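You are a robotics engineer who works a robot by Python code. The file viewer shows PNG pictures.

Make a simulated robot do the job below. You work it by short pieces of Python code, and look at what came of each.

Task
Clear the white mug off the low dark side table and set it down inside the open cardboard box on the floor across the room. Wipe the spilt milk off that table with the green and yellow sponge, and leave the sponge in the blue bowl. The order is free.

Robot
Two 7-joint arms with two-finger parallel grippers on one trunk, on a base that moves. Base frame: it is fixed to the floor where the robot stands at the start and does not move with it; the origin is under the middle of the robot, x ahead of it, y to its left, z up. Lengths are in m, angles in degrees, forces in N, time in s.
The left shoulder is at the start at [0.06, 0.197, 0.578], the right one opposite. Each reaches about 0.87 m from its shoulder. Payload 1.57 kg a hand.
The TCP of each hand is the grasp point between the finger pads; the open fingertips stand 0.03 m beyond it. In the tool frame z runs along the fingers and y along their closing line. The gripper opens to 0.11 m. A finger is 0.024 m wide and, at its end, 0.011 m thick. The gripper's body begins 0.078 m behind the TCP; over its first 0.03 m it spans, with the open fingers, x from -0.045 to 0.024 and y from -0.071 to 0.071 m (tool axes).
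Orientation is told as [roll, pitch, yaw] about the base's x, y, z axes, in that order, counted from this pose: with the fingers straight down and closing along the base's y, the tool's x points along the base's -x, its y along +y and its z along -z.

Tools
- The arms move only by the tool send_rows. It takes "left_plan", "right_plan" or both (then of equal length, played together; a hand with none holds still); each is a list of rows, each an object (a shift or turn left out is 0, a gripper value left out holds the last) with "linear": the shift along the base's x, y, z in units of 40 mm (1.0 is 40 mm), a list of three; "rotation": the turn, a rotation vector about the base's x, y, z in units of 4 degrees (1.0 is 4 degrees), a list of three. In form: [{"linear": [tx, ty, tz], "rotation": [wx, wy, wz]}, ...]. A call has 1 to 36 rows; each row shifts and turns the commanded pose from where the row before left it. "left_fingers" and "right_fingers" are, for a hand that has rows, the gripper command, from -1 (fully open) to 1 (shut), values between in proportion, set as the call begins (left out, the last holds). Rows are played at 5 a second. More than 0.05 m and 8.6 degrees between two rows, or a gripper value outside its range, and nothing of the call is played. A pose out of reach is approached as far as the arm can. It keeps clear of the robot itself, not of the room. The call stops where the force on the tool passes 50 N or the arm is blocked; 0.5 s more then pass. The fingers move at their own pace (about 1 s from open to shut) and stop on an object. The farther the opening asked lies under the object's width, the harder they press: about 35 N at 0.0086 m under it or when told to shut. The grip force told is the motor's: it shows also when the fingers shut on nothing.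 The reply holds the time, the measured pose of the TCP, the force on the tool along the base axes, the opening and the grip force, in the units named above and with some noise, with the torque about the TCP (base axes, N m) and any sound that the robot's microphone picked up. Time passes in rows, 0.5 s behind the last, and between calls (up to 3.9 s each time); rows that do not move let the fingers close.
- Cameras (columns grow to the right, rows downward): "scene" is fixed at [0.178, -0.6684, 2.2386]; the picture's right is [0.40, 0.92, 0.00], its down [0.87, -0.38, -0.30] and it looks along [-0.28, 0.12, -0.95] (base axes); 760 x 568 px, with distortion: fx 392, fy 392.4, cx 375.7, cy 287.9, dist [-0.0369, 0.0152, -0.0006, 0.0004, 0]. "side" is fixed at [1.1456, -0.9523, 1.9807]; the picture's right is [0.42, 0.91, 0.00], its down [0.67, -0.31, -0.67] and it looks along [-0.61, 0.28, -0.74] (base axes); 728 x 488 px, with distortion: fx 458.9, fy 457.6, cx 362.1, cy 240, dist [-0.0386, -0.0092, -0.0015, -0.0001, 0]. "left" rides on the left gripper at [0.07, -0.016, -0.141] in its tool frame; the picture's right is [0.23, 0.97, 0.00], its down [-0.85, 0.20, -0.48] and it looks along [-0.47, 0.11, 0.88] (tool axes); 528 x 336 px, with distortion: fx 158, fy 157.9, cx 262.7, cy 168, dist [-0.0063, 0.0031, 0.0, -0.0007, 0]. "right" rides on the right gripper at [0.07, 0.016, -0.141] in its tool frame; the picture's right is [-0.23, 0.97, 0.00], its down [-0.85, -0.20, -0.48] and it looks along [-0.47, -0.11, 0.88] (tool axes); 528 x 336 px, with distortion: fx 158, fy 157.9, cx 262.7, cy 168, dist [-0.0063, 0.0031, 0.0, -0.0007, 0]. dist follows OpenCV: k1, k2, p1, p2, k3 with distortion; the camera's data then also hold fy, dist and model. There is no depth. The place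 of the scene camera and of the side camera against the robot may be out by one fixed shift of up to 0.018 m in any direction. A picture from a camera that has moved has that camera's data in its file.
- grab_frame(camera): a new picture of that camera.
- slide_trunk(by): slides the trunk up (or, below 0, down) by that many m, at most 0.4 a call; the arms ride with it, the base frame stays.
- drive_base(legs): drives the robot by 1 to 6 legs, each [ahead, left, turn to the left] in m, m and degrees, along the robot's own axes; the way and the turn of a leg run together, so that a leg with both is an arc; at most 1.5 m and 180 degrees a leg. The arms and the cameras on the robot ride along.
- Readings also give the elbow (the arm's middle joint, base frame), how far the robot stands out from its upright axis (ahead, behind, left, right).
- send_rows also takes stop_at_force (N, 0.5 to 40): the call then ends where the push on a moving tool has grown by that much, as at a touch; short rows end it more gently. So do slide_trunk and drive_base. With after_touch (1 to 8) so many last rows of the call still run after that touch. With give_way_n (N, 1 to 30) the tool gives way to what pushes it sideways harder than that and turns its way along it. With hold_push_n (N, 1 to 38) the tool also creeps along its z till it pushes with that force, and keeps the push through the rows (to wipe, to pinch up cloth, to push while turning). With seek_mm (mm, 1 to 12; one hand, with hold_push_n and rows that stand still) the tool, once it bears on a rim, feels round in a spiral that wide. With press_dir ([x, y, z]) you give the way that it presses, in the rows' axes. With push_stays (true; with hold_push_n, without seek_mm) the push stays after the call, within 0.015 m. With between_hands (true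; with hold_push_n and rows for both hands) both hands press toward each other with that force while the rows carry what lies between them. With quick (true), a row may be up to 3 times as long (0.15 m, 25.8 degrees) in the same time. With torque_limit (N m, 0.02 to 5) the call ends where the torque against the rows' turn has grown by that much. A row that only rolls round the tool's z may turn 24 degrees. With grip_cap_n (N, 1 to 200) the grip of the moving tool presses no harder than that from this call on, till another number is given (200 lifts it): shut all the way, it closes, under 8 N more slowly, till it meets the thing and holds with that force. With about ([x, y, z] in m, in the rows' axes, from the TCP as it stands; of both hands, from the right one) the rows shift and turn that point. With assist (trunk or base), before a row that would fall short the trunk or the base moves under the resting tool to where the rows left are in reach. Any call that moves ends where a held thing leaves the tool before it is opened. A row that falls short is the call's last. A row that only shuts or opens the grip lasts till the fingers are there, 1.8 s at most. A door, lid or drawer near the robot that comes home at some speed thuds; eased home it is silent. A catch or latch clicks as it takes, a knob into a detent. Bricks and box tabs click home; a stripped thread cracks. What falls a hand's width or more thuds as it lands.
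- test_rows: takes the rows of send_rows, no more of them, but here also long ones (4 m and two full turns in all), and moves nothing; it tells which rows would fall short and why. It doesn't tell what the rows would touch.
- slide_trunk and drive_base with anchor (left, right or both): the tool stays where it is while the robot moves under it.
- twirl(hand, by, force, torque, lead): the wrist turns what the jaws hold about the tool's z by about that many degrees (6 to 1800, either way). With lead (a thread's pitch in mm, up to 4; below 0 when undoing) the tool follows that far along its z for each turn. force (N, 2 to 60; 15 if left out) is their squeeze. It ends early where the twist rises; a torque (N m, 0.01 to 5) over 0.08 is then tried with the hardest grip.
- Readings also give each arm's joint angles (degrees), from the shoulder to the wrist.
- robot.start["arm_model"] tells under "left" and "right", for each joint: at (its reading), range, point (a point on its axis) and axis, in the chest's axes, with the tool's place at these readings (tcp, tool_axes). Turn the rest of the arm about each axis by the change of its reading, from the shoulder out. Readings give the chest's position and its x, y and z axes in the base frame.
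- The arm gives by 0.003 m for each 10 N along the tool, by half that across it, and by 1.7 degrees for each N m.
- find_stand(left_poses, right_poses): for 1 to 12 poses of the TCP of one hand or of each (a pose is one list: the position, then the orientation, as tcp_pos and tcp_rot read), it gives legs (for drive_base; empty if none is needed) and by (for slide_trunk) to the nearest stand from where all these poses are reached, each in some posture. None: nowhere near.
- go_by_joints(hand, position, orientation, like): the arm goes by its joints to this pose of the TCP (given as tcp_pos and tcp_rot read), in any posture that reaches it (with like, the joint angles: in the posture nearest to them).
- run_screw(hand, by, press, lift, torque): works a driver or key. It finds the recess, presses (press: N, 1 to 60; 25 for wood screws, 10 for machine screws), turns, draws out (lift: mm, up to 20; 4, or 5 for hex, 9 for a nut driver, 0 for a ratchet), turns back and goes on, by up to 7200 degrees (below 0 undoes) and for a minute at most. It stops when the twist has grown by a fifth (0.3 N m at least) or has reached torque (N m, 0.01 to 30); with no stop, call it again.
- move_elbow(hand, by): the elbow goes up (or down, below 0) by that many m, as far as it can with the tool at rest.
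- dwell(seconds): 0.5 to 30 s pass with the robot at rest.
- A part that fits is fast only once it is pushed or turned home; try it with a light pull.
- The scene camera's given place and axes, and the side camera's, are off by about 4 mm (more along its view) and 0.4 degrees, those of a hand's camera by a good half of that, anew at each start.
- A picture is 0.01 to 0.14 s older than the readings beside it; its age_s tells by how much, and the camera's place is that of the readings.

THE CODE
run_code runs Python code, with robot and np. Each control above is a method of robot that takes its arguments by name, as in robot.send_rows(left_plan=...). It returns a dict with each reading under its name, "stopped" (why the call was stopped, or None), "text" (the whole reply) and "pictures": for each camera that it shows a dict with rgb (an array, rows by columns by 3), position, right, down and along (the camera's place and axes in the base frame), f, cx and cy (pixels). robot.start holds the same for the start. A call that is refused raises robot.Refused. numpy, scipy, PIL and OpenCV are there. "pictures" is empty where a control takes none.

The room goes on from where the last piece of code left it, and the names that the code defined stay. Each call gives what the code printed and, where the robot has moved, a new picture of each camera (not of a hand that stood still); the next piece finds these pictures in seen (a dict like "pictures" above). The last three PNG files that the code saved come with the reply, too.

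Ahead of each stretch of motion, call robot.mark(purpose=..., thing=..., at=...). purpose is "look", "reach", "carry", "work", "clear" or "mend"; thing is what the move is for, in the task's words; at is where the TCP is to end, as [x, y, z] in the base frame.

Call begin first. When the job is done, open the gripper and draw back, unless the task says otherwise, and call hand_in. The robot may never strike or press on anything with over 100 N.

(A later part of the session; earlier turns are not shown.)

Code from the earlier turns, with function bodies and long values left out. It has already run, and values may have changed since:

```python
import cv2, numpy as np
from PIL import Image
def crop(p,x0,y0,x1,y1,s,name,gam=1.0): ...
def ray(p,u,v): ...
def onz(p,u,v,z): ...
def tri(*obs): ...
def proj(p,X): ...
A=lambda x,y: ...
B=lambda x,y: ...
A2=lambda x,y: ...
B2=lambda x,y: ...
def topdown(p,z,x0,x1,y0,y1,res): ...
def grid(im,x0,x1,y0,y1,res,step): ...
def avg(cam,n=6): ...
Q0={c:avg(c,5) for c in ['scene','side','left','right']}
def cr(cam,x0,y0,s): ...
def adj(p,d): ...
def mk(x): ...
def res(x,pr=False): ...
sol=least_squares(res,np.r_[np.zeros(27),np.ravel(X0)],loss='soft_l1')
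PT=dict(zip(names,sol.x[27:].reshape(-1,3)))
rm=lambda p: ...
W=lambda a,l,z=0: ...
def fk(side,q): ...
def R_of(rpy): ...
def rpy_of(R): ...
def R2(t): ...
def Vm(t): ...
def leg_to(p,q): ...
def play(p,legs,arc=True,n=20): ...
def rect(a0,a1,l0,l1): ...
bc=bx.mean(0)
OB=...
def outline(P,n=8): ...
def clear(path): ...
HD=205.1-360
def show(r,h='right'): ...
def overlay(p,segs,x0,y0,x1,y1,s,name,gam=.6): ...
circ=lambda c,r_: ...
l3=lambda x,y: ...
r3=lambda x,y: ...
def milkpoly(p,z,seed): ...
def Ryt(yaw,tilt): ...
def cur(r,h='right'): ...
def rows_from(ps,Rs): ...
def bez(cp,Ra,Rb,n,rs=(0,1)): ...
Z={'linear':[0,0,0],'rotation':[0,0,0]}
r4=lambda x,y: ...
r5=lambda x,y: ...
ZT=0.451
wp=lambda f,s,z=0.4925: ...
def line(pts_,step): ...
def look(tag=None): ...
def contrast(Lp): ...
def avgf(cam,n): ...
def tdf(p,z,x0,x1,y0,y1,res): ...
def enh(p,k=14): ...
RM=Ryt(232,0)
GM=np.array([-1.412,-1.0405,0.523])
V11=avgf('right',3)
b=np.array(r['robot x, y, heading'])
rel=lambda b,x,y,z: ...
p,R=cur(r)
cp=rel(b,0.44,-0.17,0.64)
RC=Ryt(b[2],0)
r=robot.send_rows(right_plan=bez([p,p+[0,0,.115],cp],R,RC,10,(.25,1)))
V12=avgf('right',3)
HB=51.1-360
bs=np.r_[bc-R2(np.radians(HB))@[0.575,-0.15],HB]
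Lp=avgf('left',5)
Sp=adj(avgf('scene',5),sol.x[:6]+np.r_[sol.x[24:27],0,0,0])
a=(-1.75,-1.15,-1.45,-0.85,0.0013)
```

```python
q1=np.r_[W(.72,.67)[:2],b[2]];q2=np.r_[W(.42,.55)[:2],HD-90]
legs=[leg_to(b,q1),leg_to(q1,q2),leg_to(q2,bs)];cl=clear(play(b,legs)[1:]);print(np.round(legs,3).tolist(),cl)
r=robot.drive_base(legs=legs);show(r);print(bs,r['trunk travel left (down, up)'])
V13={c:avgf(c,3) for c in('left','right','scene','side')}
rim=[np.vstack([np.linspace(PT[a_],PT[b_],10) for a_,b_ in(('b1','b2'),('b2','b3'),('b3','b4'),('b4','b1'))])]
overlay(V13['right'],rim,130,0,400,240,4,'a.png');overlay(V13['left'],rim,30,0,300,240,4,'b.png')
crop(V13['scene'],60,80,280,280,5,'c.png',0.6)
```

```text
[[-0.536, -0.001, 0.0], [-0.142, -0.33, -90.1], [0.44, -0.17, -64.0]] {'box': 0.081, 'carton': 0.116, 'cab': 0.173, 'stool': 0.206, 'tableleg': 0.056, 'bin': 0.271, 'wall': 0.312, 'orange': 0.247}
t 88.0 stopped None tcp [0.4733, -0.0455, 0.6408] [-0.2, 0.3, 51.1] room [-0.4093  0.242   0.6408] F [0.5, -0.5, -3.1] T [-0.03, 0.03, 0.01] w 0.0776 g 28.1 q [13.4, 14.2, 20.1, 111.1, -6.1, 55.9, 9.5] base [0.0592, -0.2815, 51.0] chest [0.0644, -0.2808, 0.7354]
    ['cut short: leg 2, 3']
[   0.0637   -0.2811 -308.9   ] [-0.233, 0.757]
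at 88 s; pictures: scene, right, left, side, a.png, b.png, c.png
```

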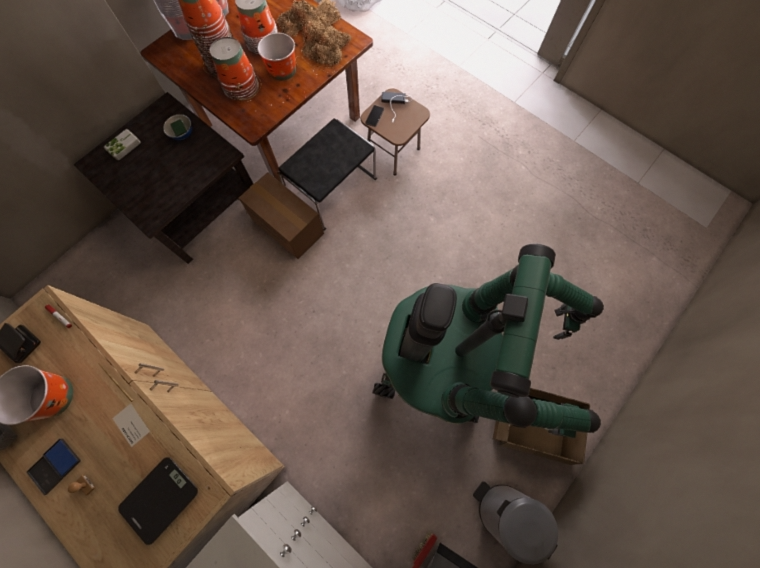

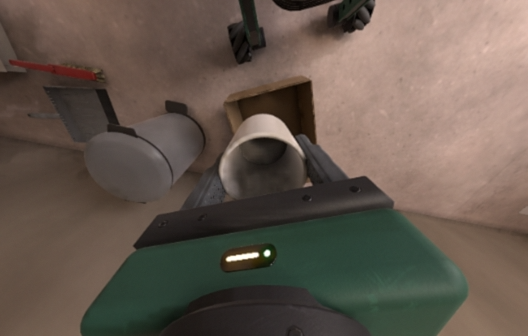

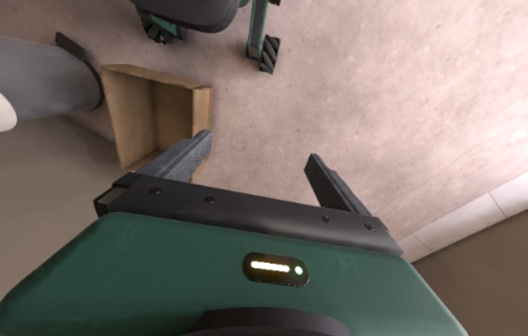

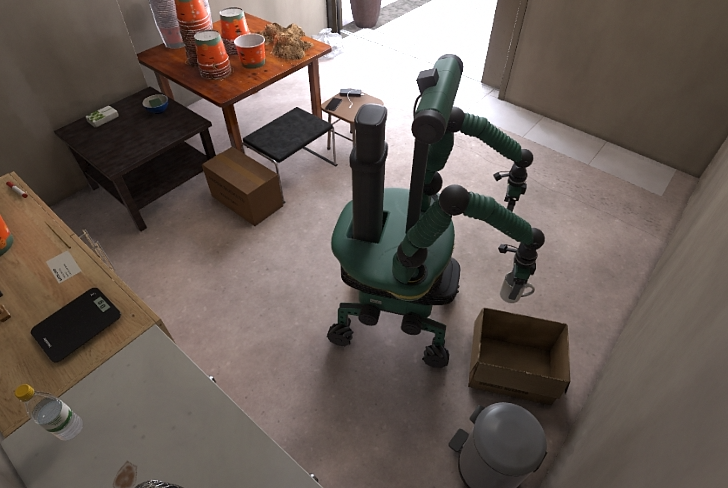

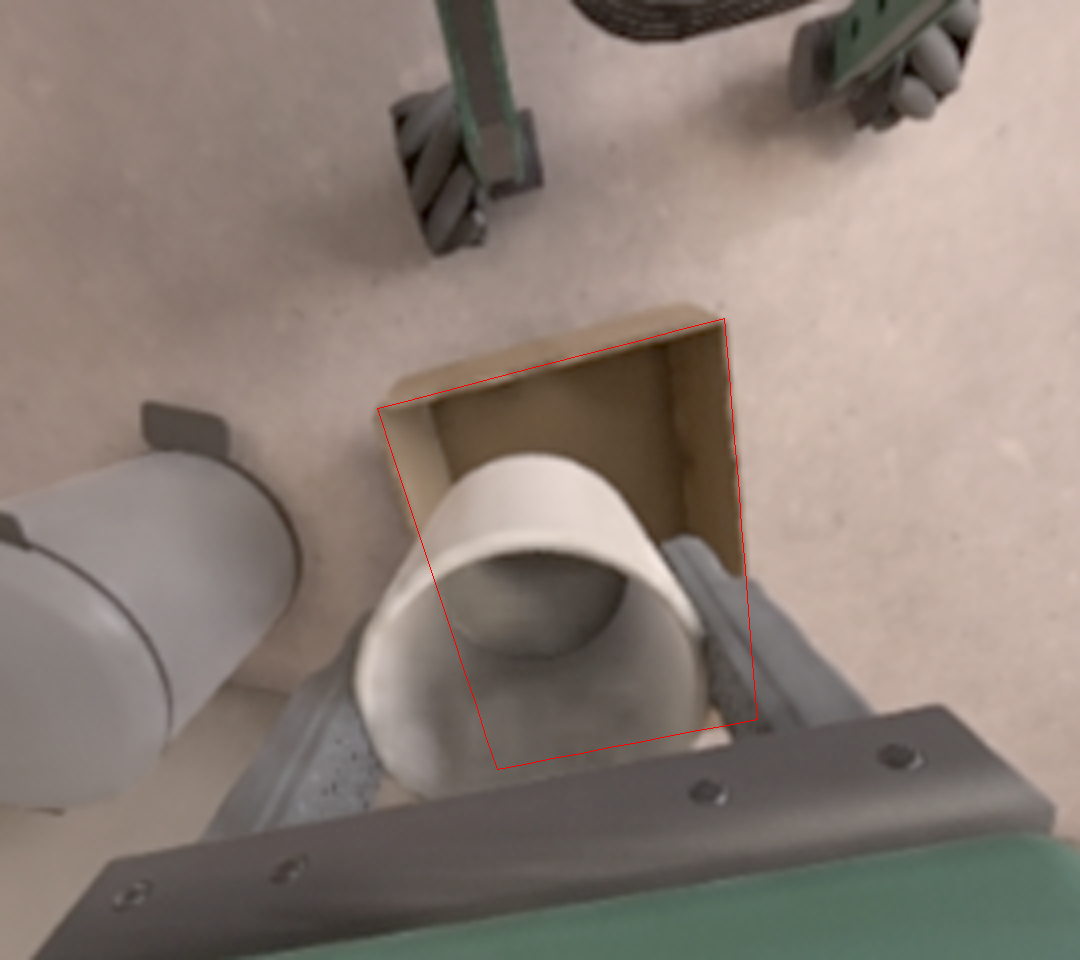

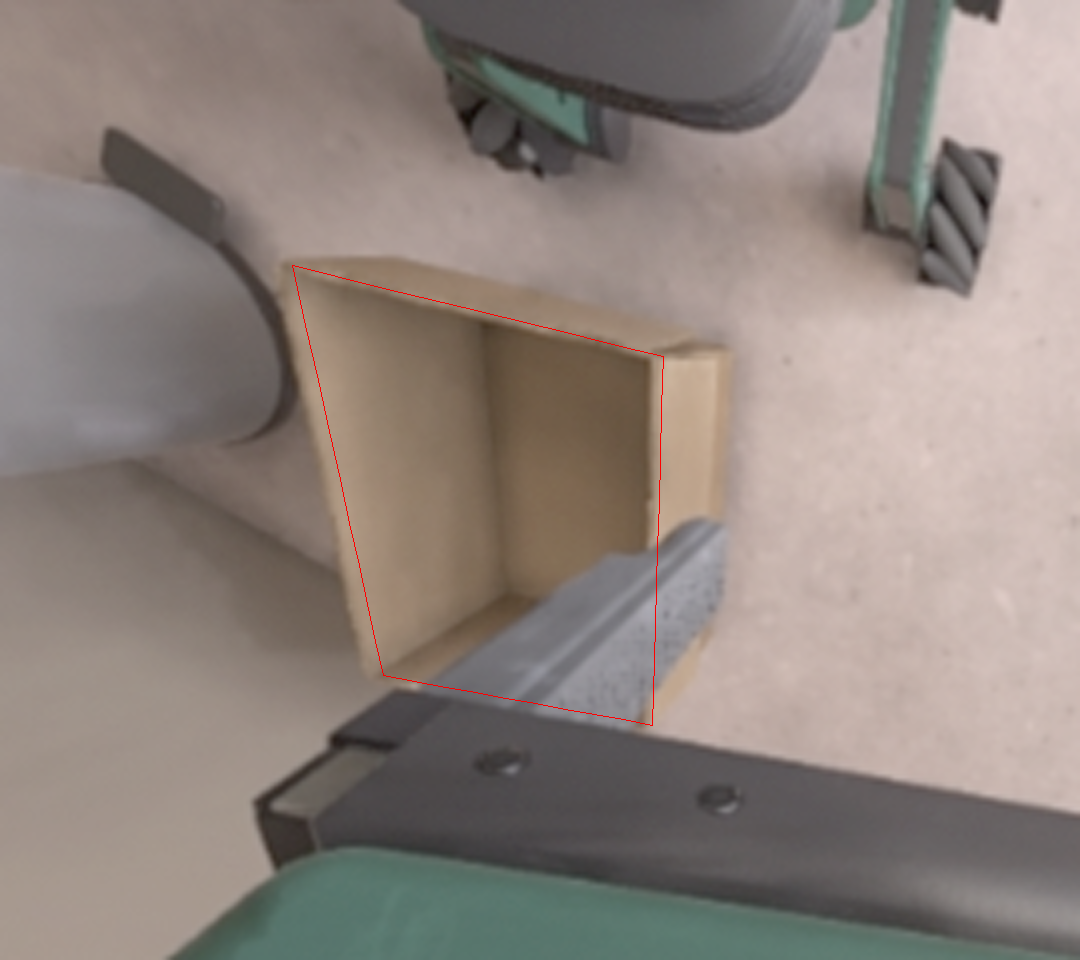

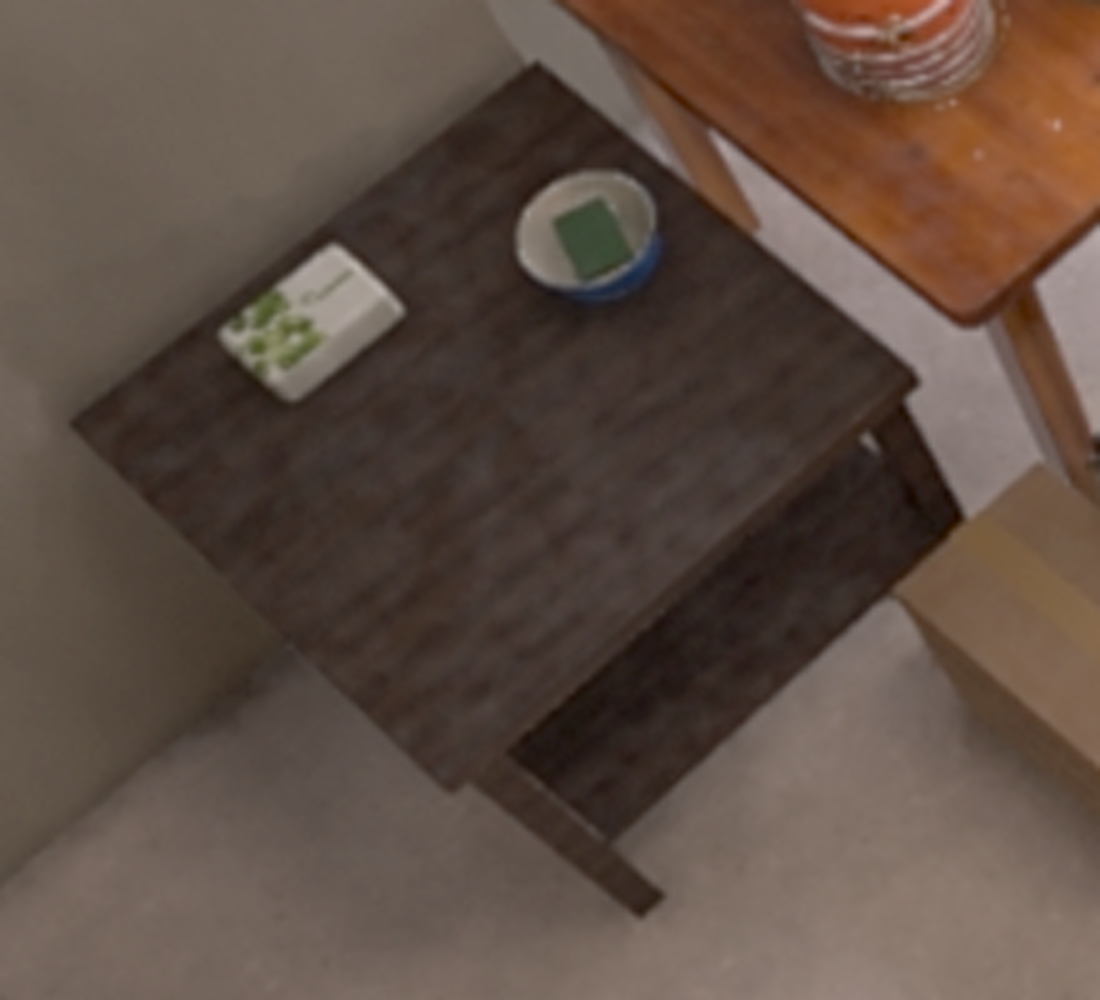

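```python
BX=np.array([0.542,0.070,0.078])
robot.mark(purpose='carry',thing='white mug',at=BX.tolist())
r=robot.slide_trunk(by=-0.21);show(r)
p,R=cur(r);RX=Ryt(51.1,0);t=np.r_[BX[:2],0.108]
rw=bez([p,np.r_[BX[:2],p[2]-0.01],np.r_[BX[:2],0.38],t],R,RX,15)
tt=robot.test_rows(right_plan=rw+line([t,t-[0,0,.04]],.02))['text'];print(tt)
assert tt.startswith('every row')
r=robot.send_rows(right_plan=rw);show(r)
V14=avgf('right',3);crop(V14,60,0,460,260,3,'a.png',.7)
```

```text
t 91.1 stopped None tcp [0.4712, -0.0466, 0.4315] [-0.2, 0.3, 51.1] room [-0.4069  0.2421  0.4315] F [0.0, 0.2, -3.7] T [-0.03, -0.01, 0.01] w 0.0776 g 27.6 q [13.7, 14.2, 20.4, 111.0, -6.1, 56.0, 9.6] base [0.0591, -0.2817, 51.0] chest [0.0651, -0.2812, 0.526]
every row is in reach
t 95.1 stopped None tcp [0.544, 0.0708, 0.1072] [0.0, 0.0, 51.1] room [-0.5227  0.1667  0.1072] F [0.6, 0.1, -3.7] T [0.0, 0.04, 0.01] w 0.0776 g 28.1 q [1.2, 73.9, 10.3, 70.7, -16.7, 36.6, 15.2] base [0.0591, -0.2817, 51.0] chest [0.0653, -0.2808, 0.5259]
    ["right joints allow a turn about the tool's z of: [190.0, -210.0]"]
at 95 s; pictures: scene, right, left, side, a.png
```

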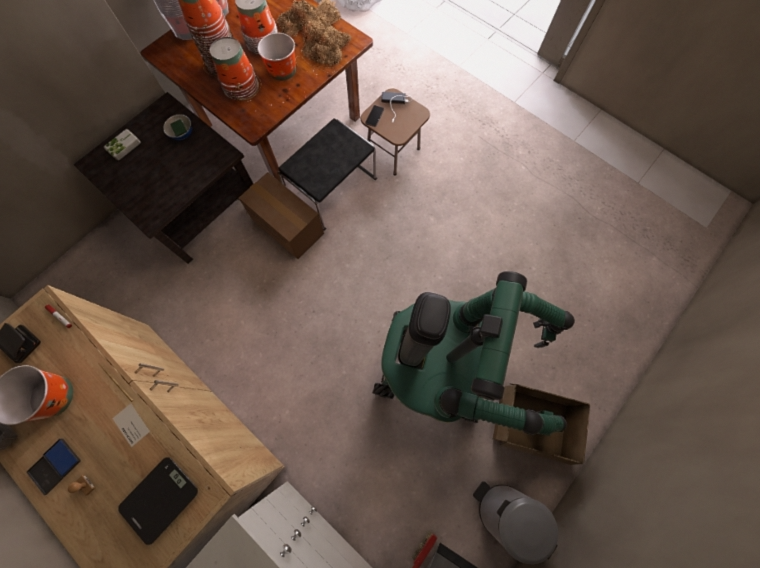

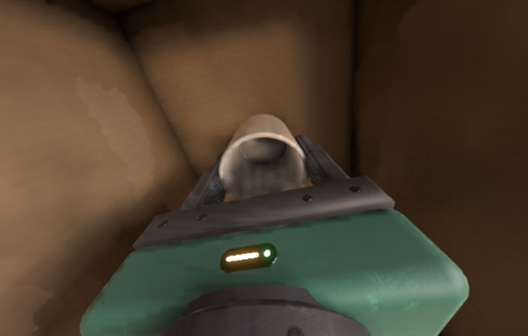

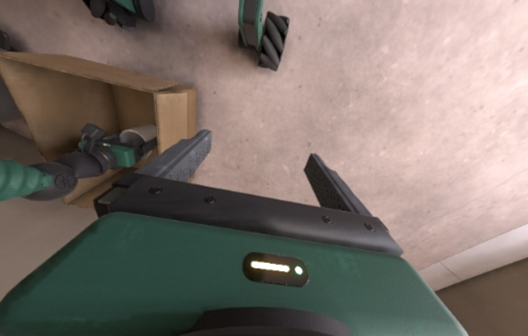

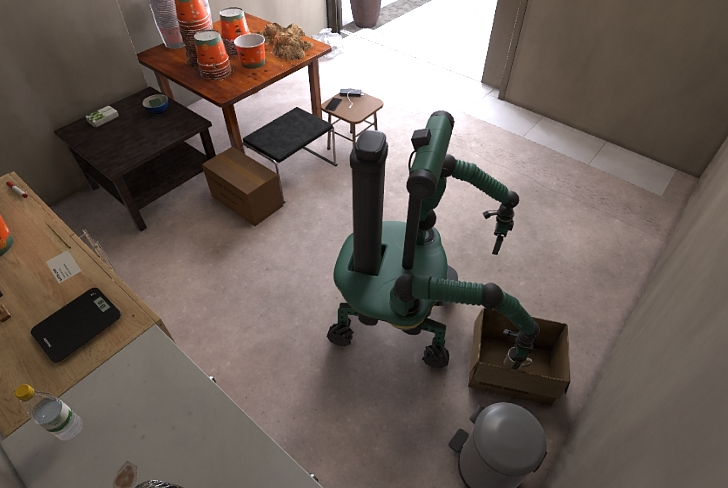

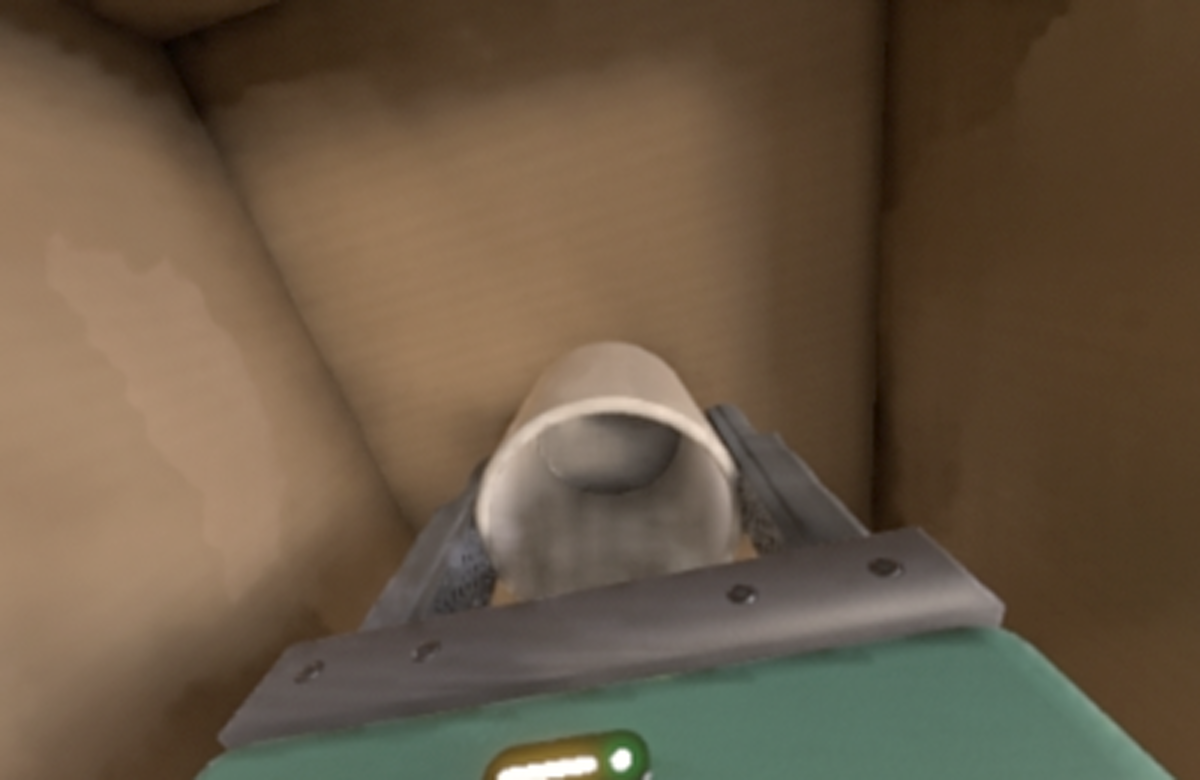

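```python
p,R=cur(r)
r=robot.send_rows(right_plan=line([p,np.r_[p[:2],0.092]],0.005)+line([np.r_[p[:2],0.092],np.r_[p[:2],0.064]],0.003),stop_at_force=3.0);show(r)
```

```text
t 97.8 stopped stopped in row 11 (right hand): the force on the tool changed by as much as was asked; the commanded pose now lies on the row's line, as far along as the tool got tcp [0.5445, 0.0713, 0.0785] [0.0, 0.0, 51.1] room [-0.5233  0.1664  0.0785] F [0.2, -0.1, -2.5] T [-0.05, -0.01, 0.02] w 0.0776 g 28.0 q [0.8, 78.6, 9.9, 66.8, -16.7, 35.7, 14.8] base [0.0591, -0.2817, 51.0] chest [0.0653, -0.2808, 0.5259]
    ["right joints allow a turn about the tool's z of: [190.0, -210.0]", "stopped in row 11 (right hand): the force on the tool changed by as much as was asked; the commanded pose now lies on the row's line, as far along as the tool got"]
at 98 s; pictures: scene, right, side
```

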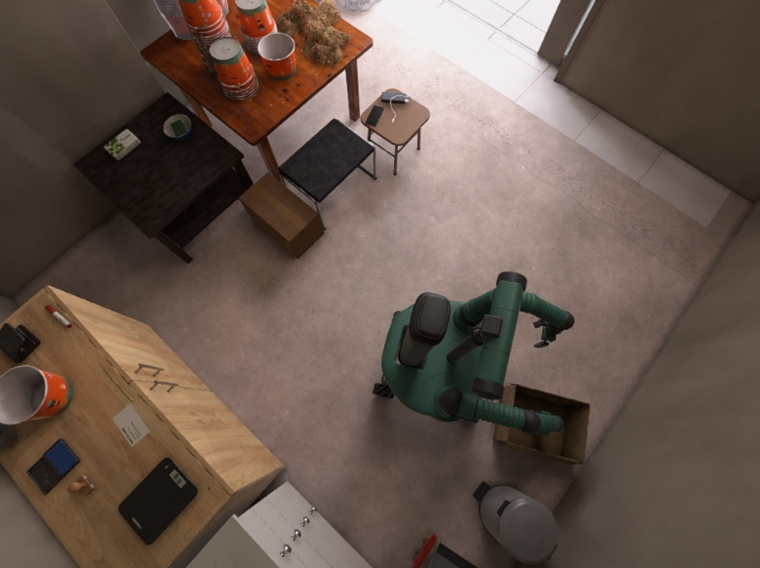

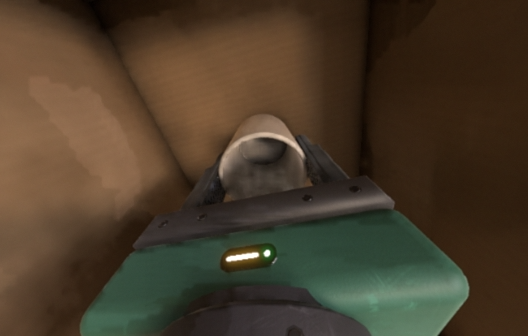

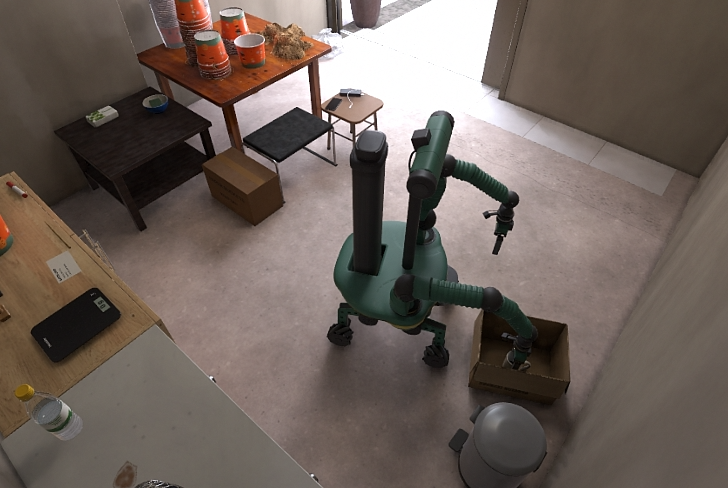

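```python
p,R=cur(r);b=np.array(r['robot x, y, heading']);end=rel(b,0.45,-0.17,0.45)
robot.mark(purpose='clear',thing='white mug',at=end.tolist())
r=robot.send_rows(right_plan=[{'linear':[0,0,-0.02]},Z,Z],right_fingers=-1);show(r)
assert r['right_gripper_width']>0.1
p,R=cur(r)
r=robot.send_rows(right_plan=bez([p,np.r_[p[:2],0.33],np.r_[p[:2],0.43],end],R,R,13));show(r)
V15={c:avgf(c,5) for c in('right','left','scene','side')}
crop(V15['right'],160,40,380,220,4,'a.png',.7)
def cc(p,x0,y0,x1,y1,s):return cv2.resize((255*(p['rgb'][y0:y1,x0:x1]/255.)**.6).astype(np.uint8),None,fx=s,fy=s,interpolation=cv2.INTER_CUBIC)
Image.fromarray(np.hstack([cc(V15['side'],455,290,585,420,5),cc(V15['left'],70,70,200,200,5)])).save('b.png')
d=np.abs(V15['scene']['rgbf']*Q0['scene']['rgb'].mean()/V15['scene']['rgbf'].mean()-Q0['scene']['rgb']).mean(2)
Image.fromarray(cv2.resize(np.clip(d*6,0,255).astype(np.uint8),None,fx=1.5,fy=1.5)).save('c.png')
```

```text
t 98.9 stopped None tcp [0.5445, 0.0719, 0.0786] [0.0, 0.0, 51.1] room [-0.5236  0.1659  0.0786] F [0.8, -0.9, 0.1] T [0.0, 0.04, 0.01] w 0.1097 g 0.0 q [0.8, 78.8, 9.9, 66.5, -16.7, 35.9, 14.8] base [0.0591, -0.2817, 51.0] chest [0.0651, -0.2809, 0.526]
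    ["right joints allow a turn about the tool's z of: [190.0, -210.0]"]
t 102.5 stopped None tcp [0.4716, -0.0387, 0.4492] [0.0, 0.0, 51.1] room [-0.4106  0.2351  0.4492] F [0.3, 0.4, -0.8] T [0.04, -0.02, 0.01] w 0.1097 g 0.1 q [9.5, 13.3, 16.1, 108.3, -4.2, 58.9, 8.3] base [0.0591, -0.2817, 51.0] chest [0.0649, -0.2813, 0.5259]
    ["right joints allow a turn about the tool's z of: [170.0, -230.0]"]
at 102 s; pictures: scene, right, side, a.png, b.png, c.png
```

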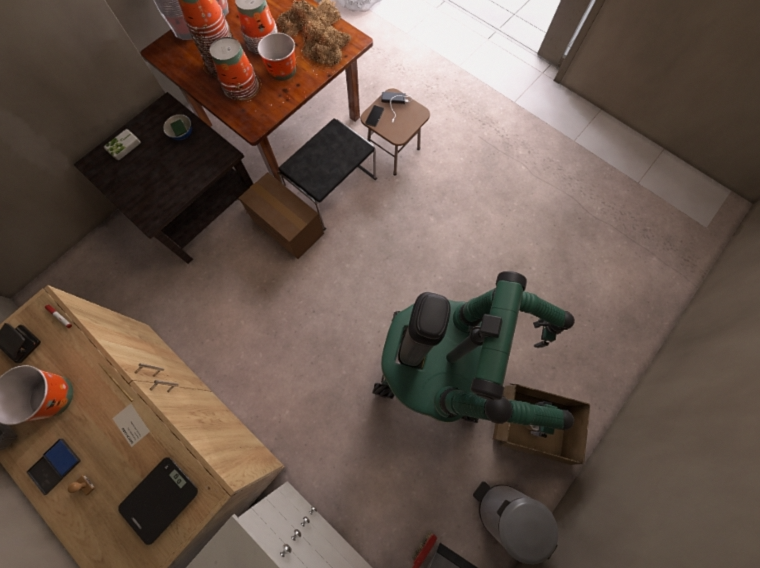

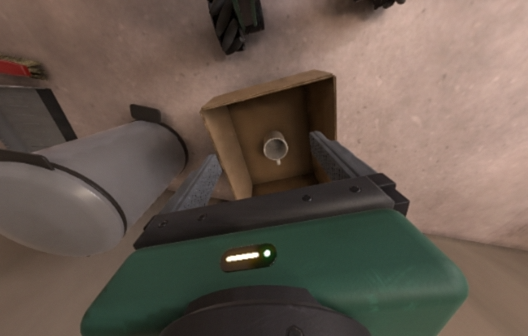

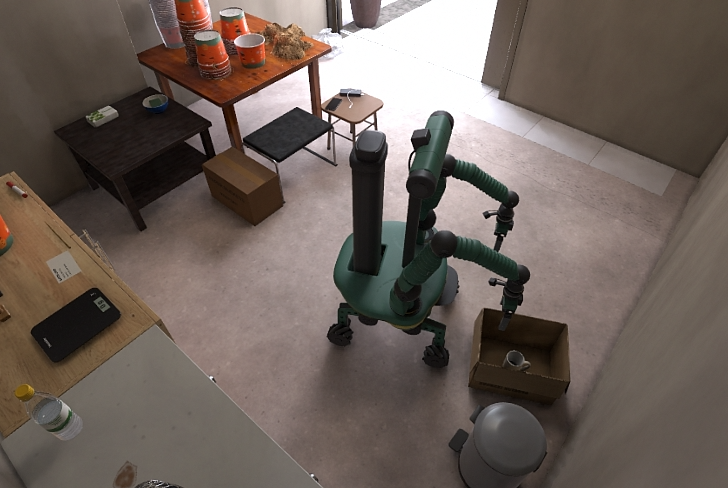

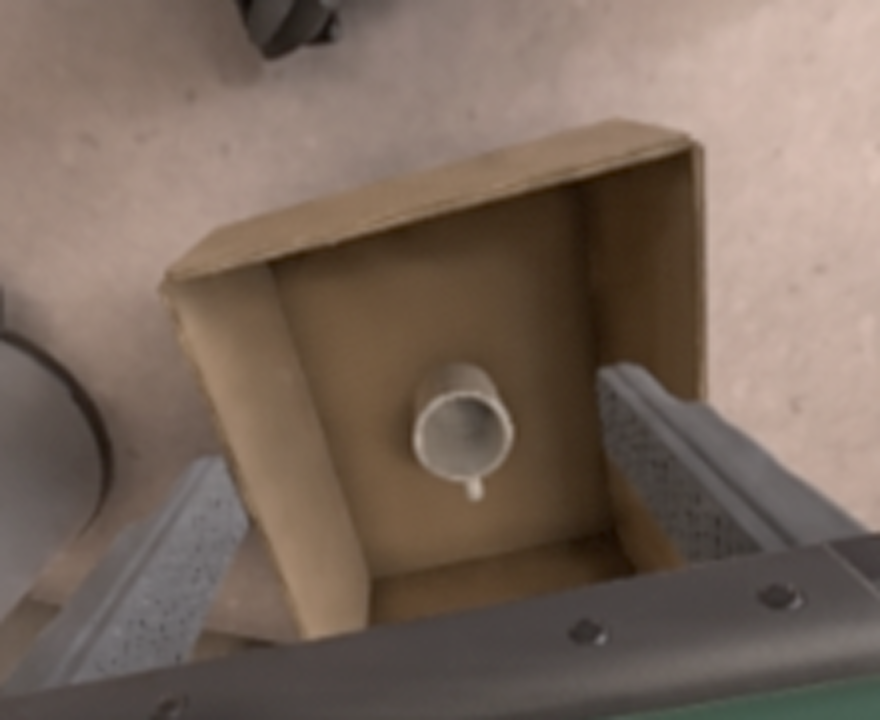

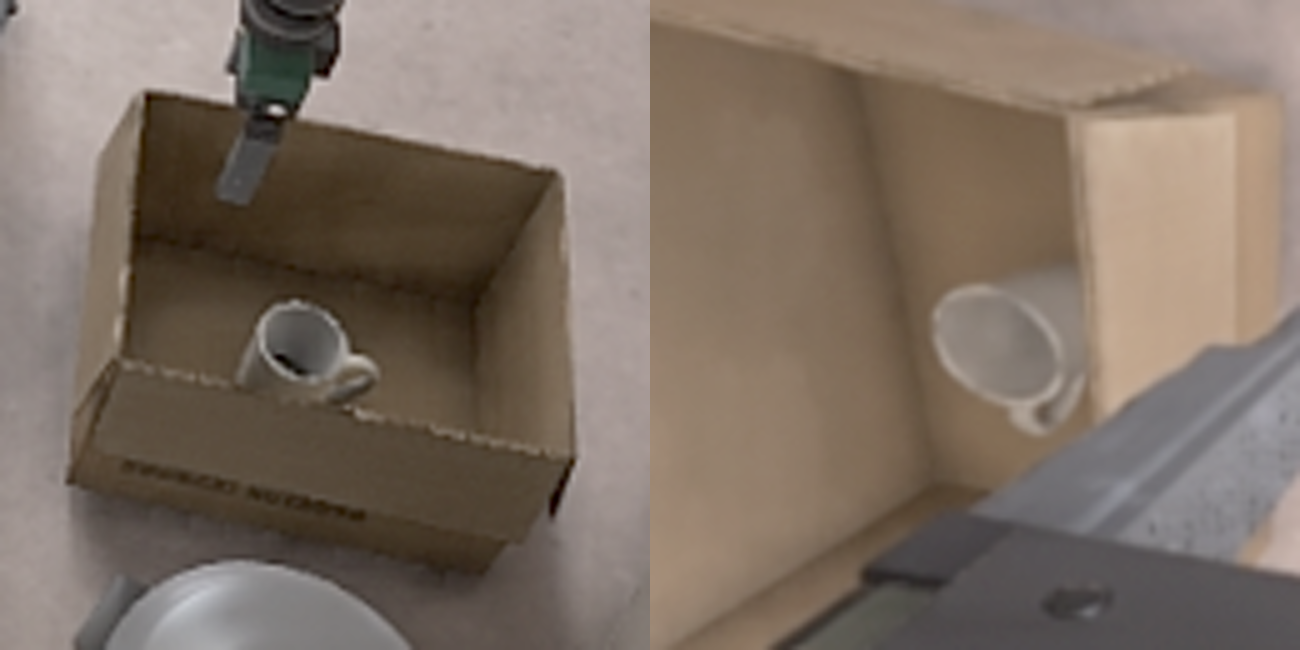

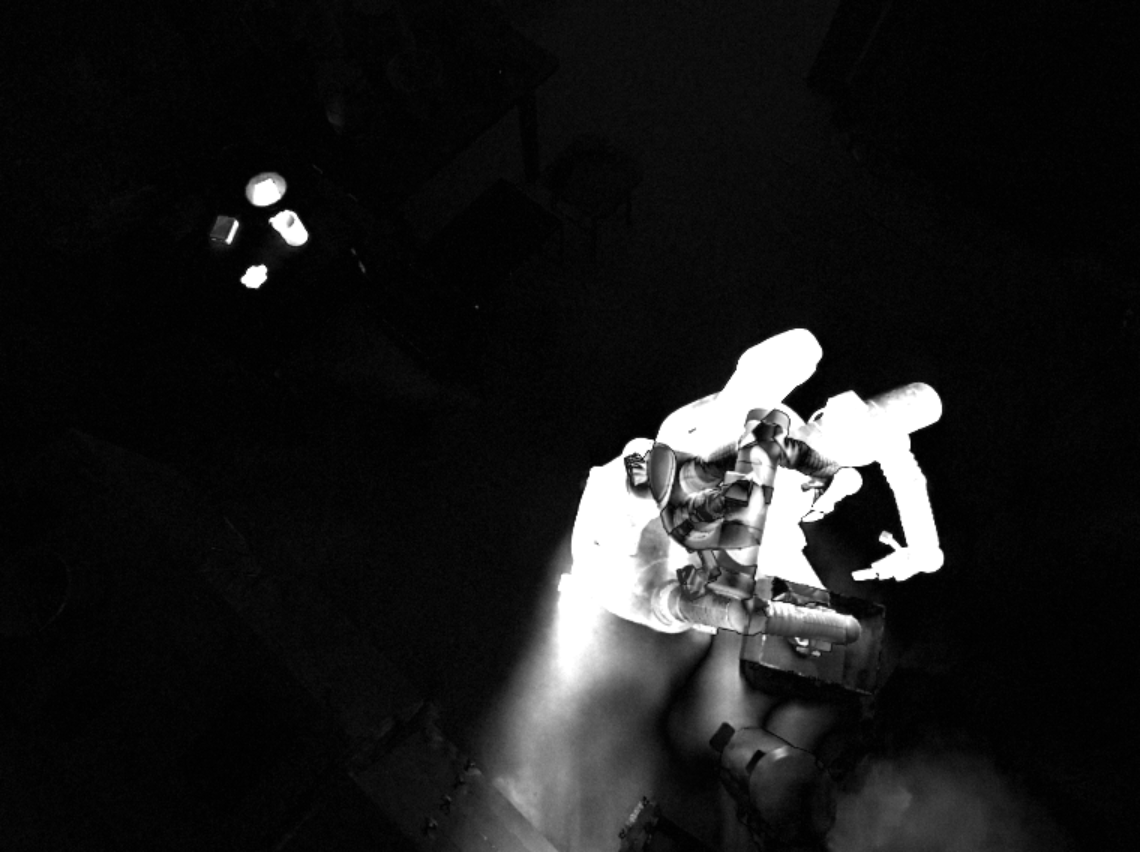

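Request:
hand_in()

```text
Handed in.
```

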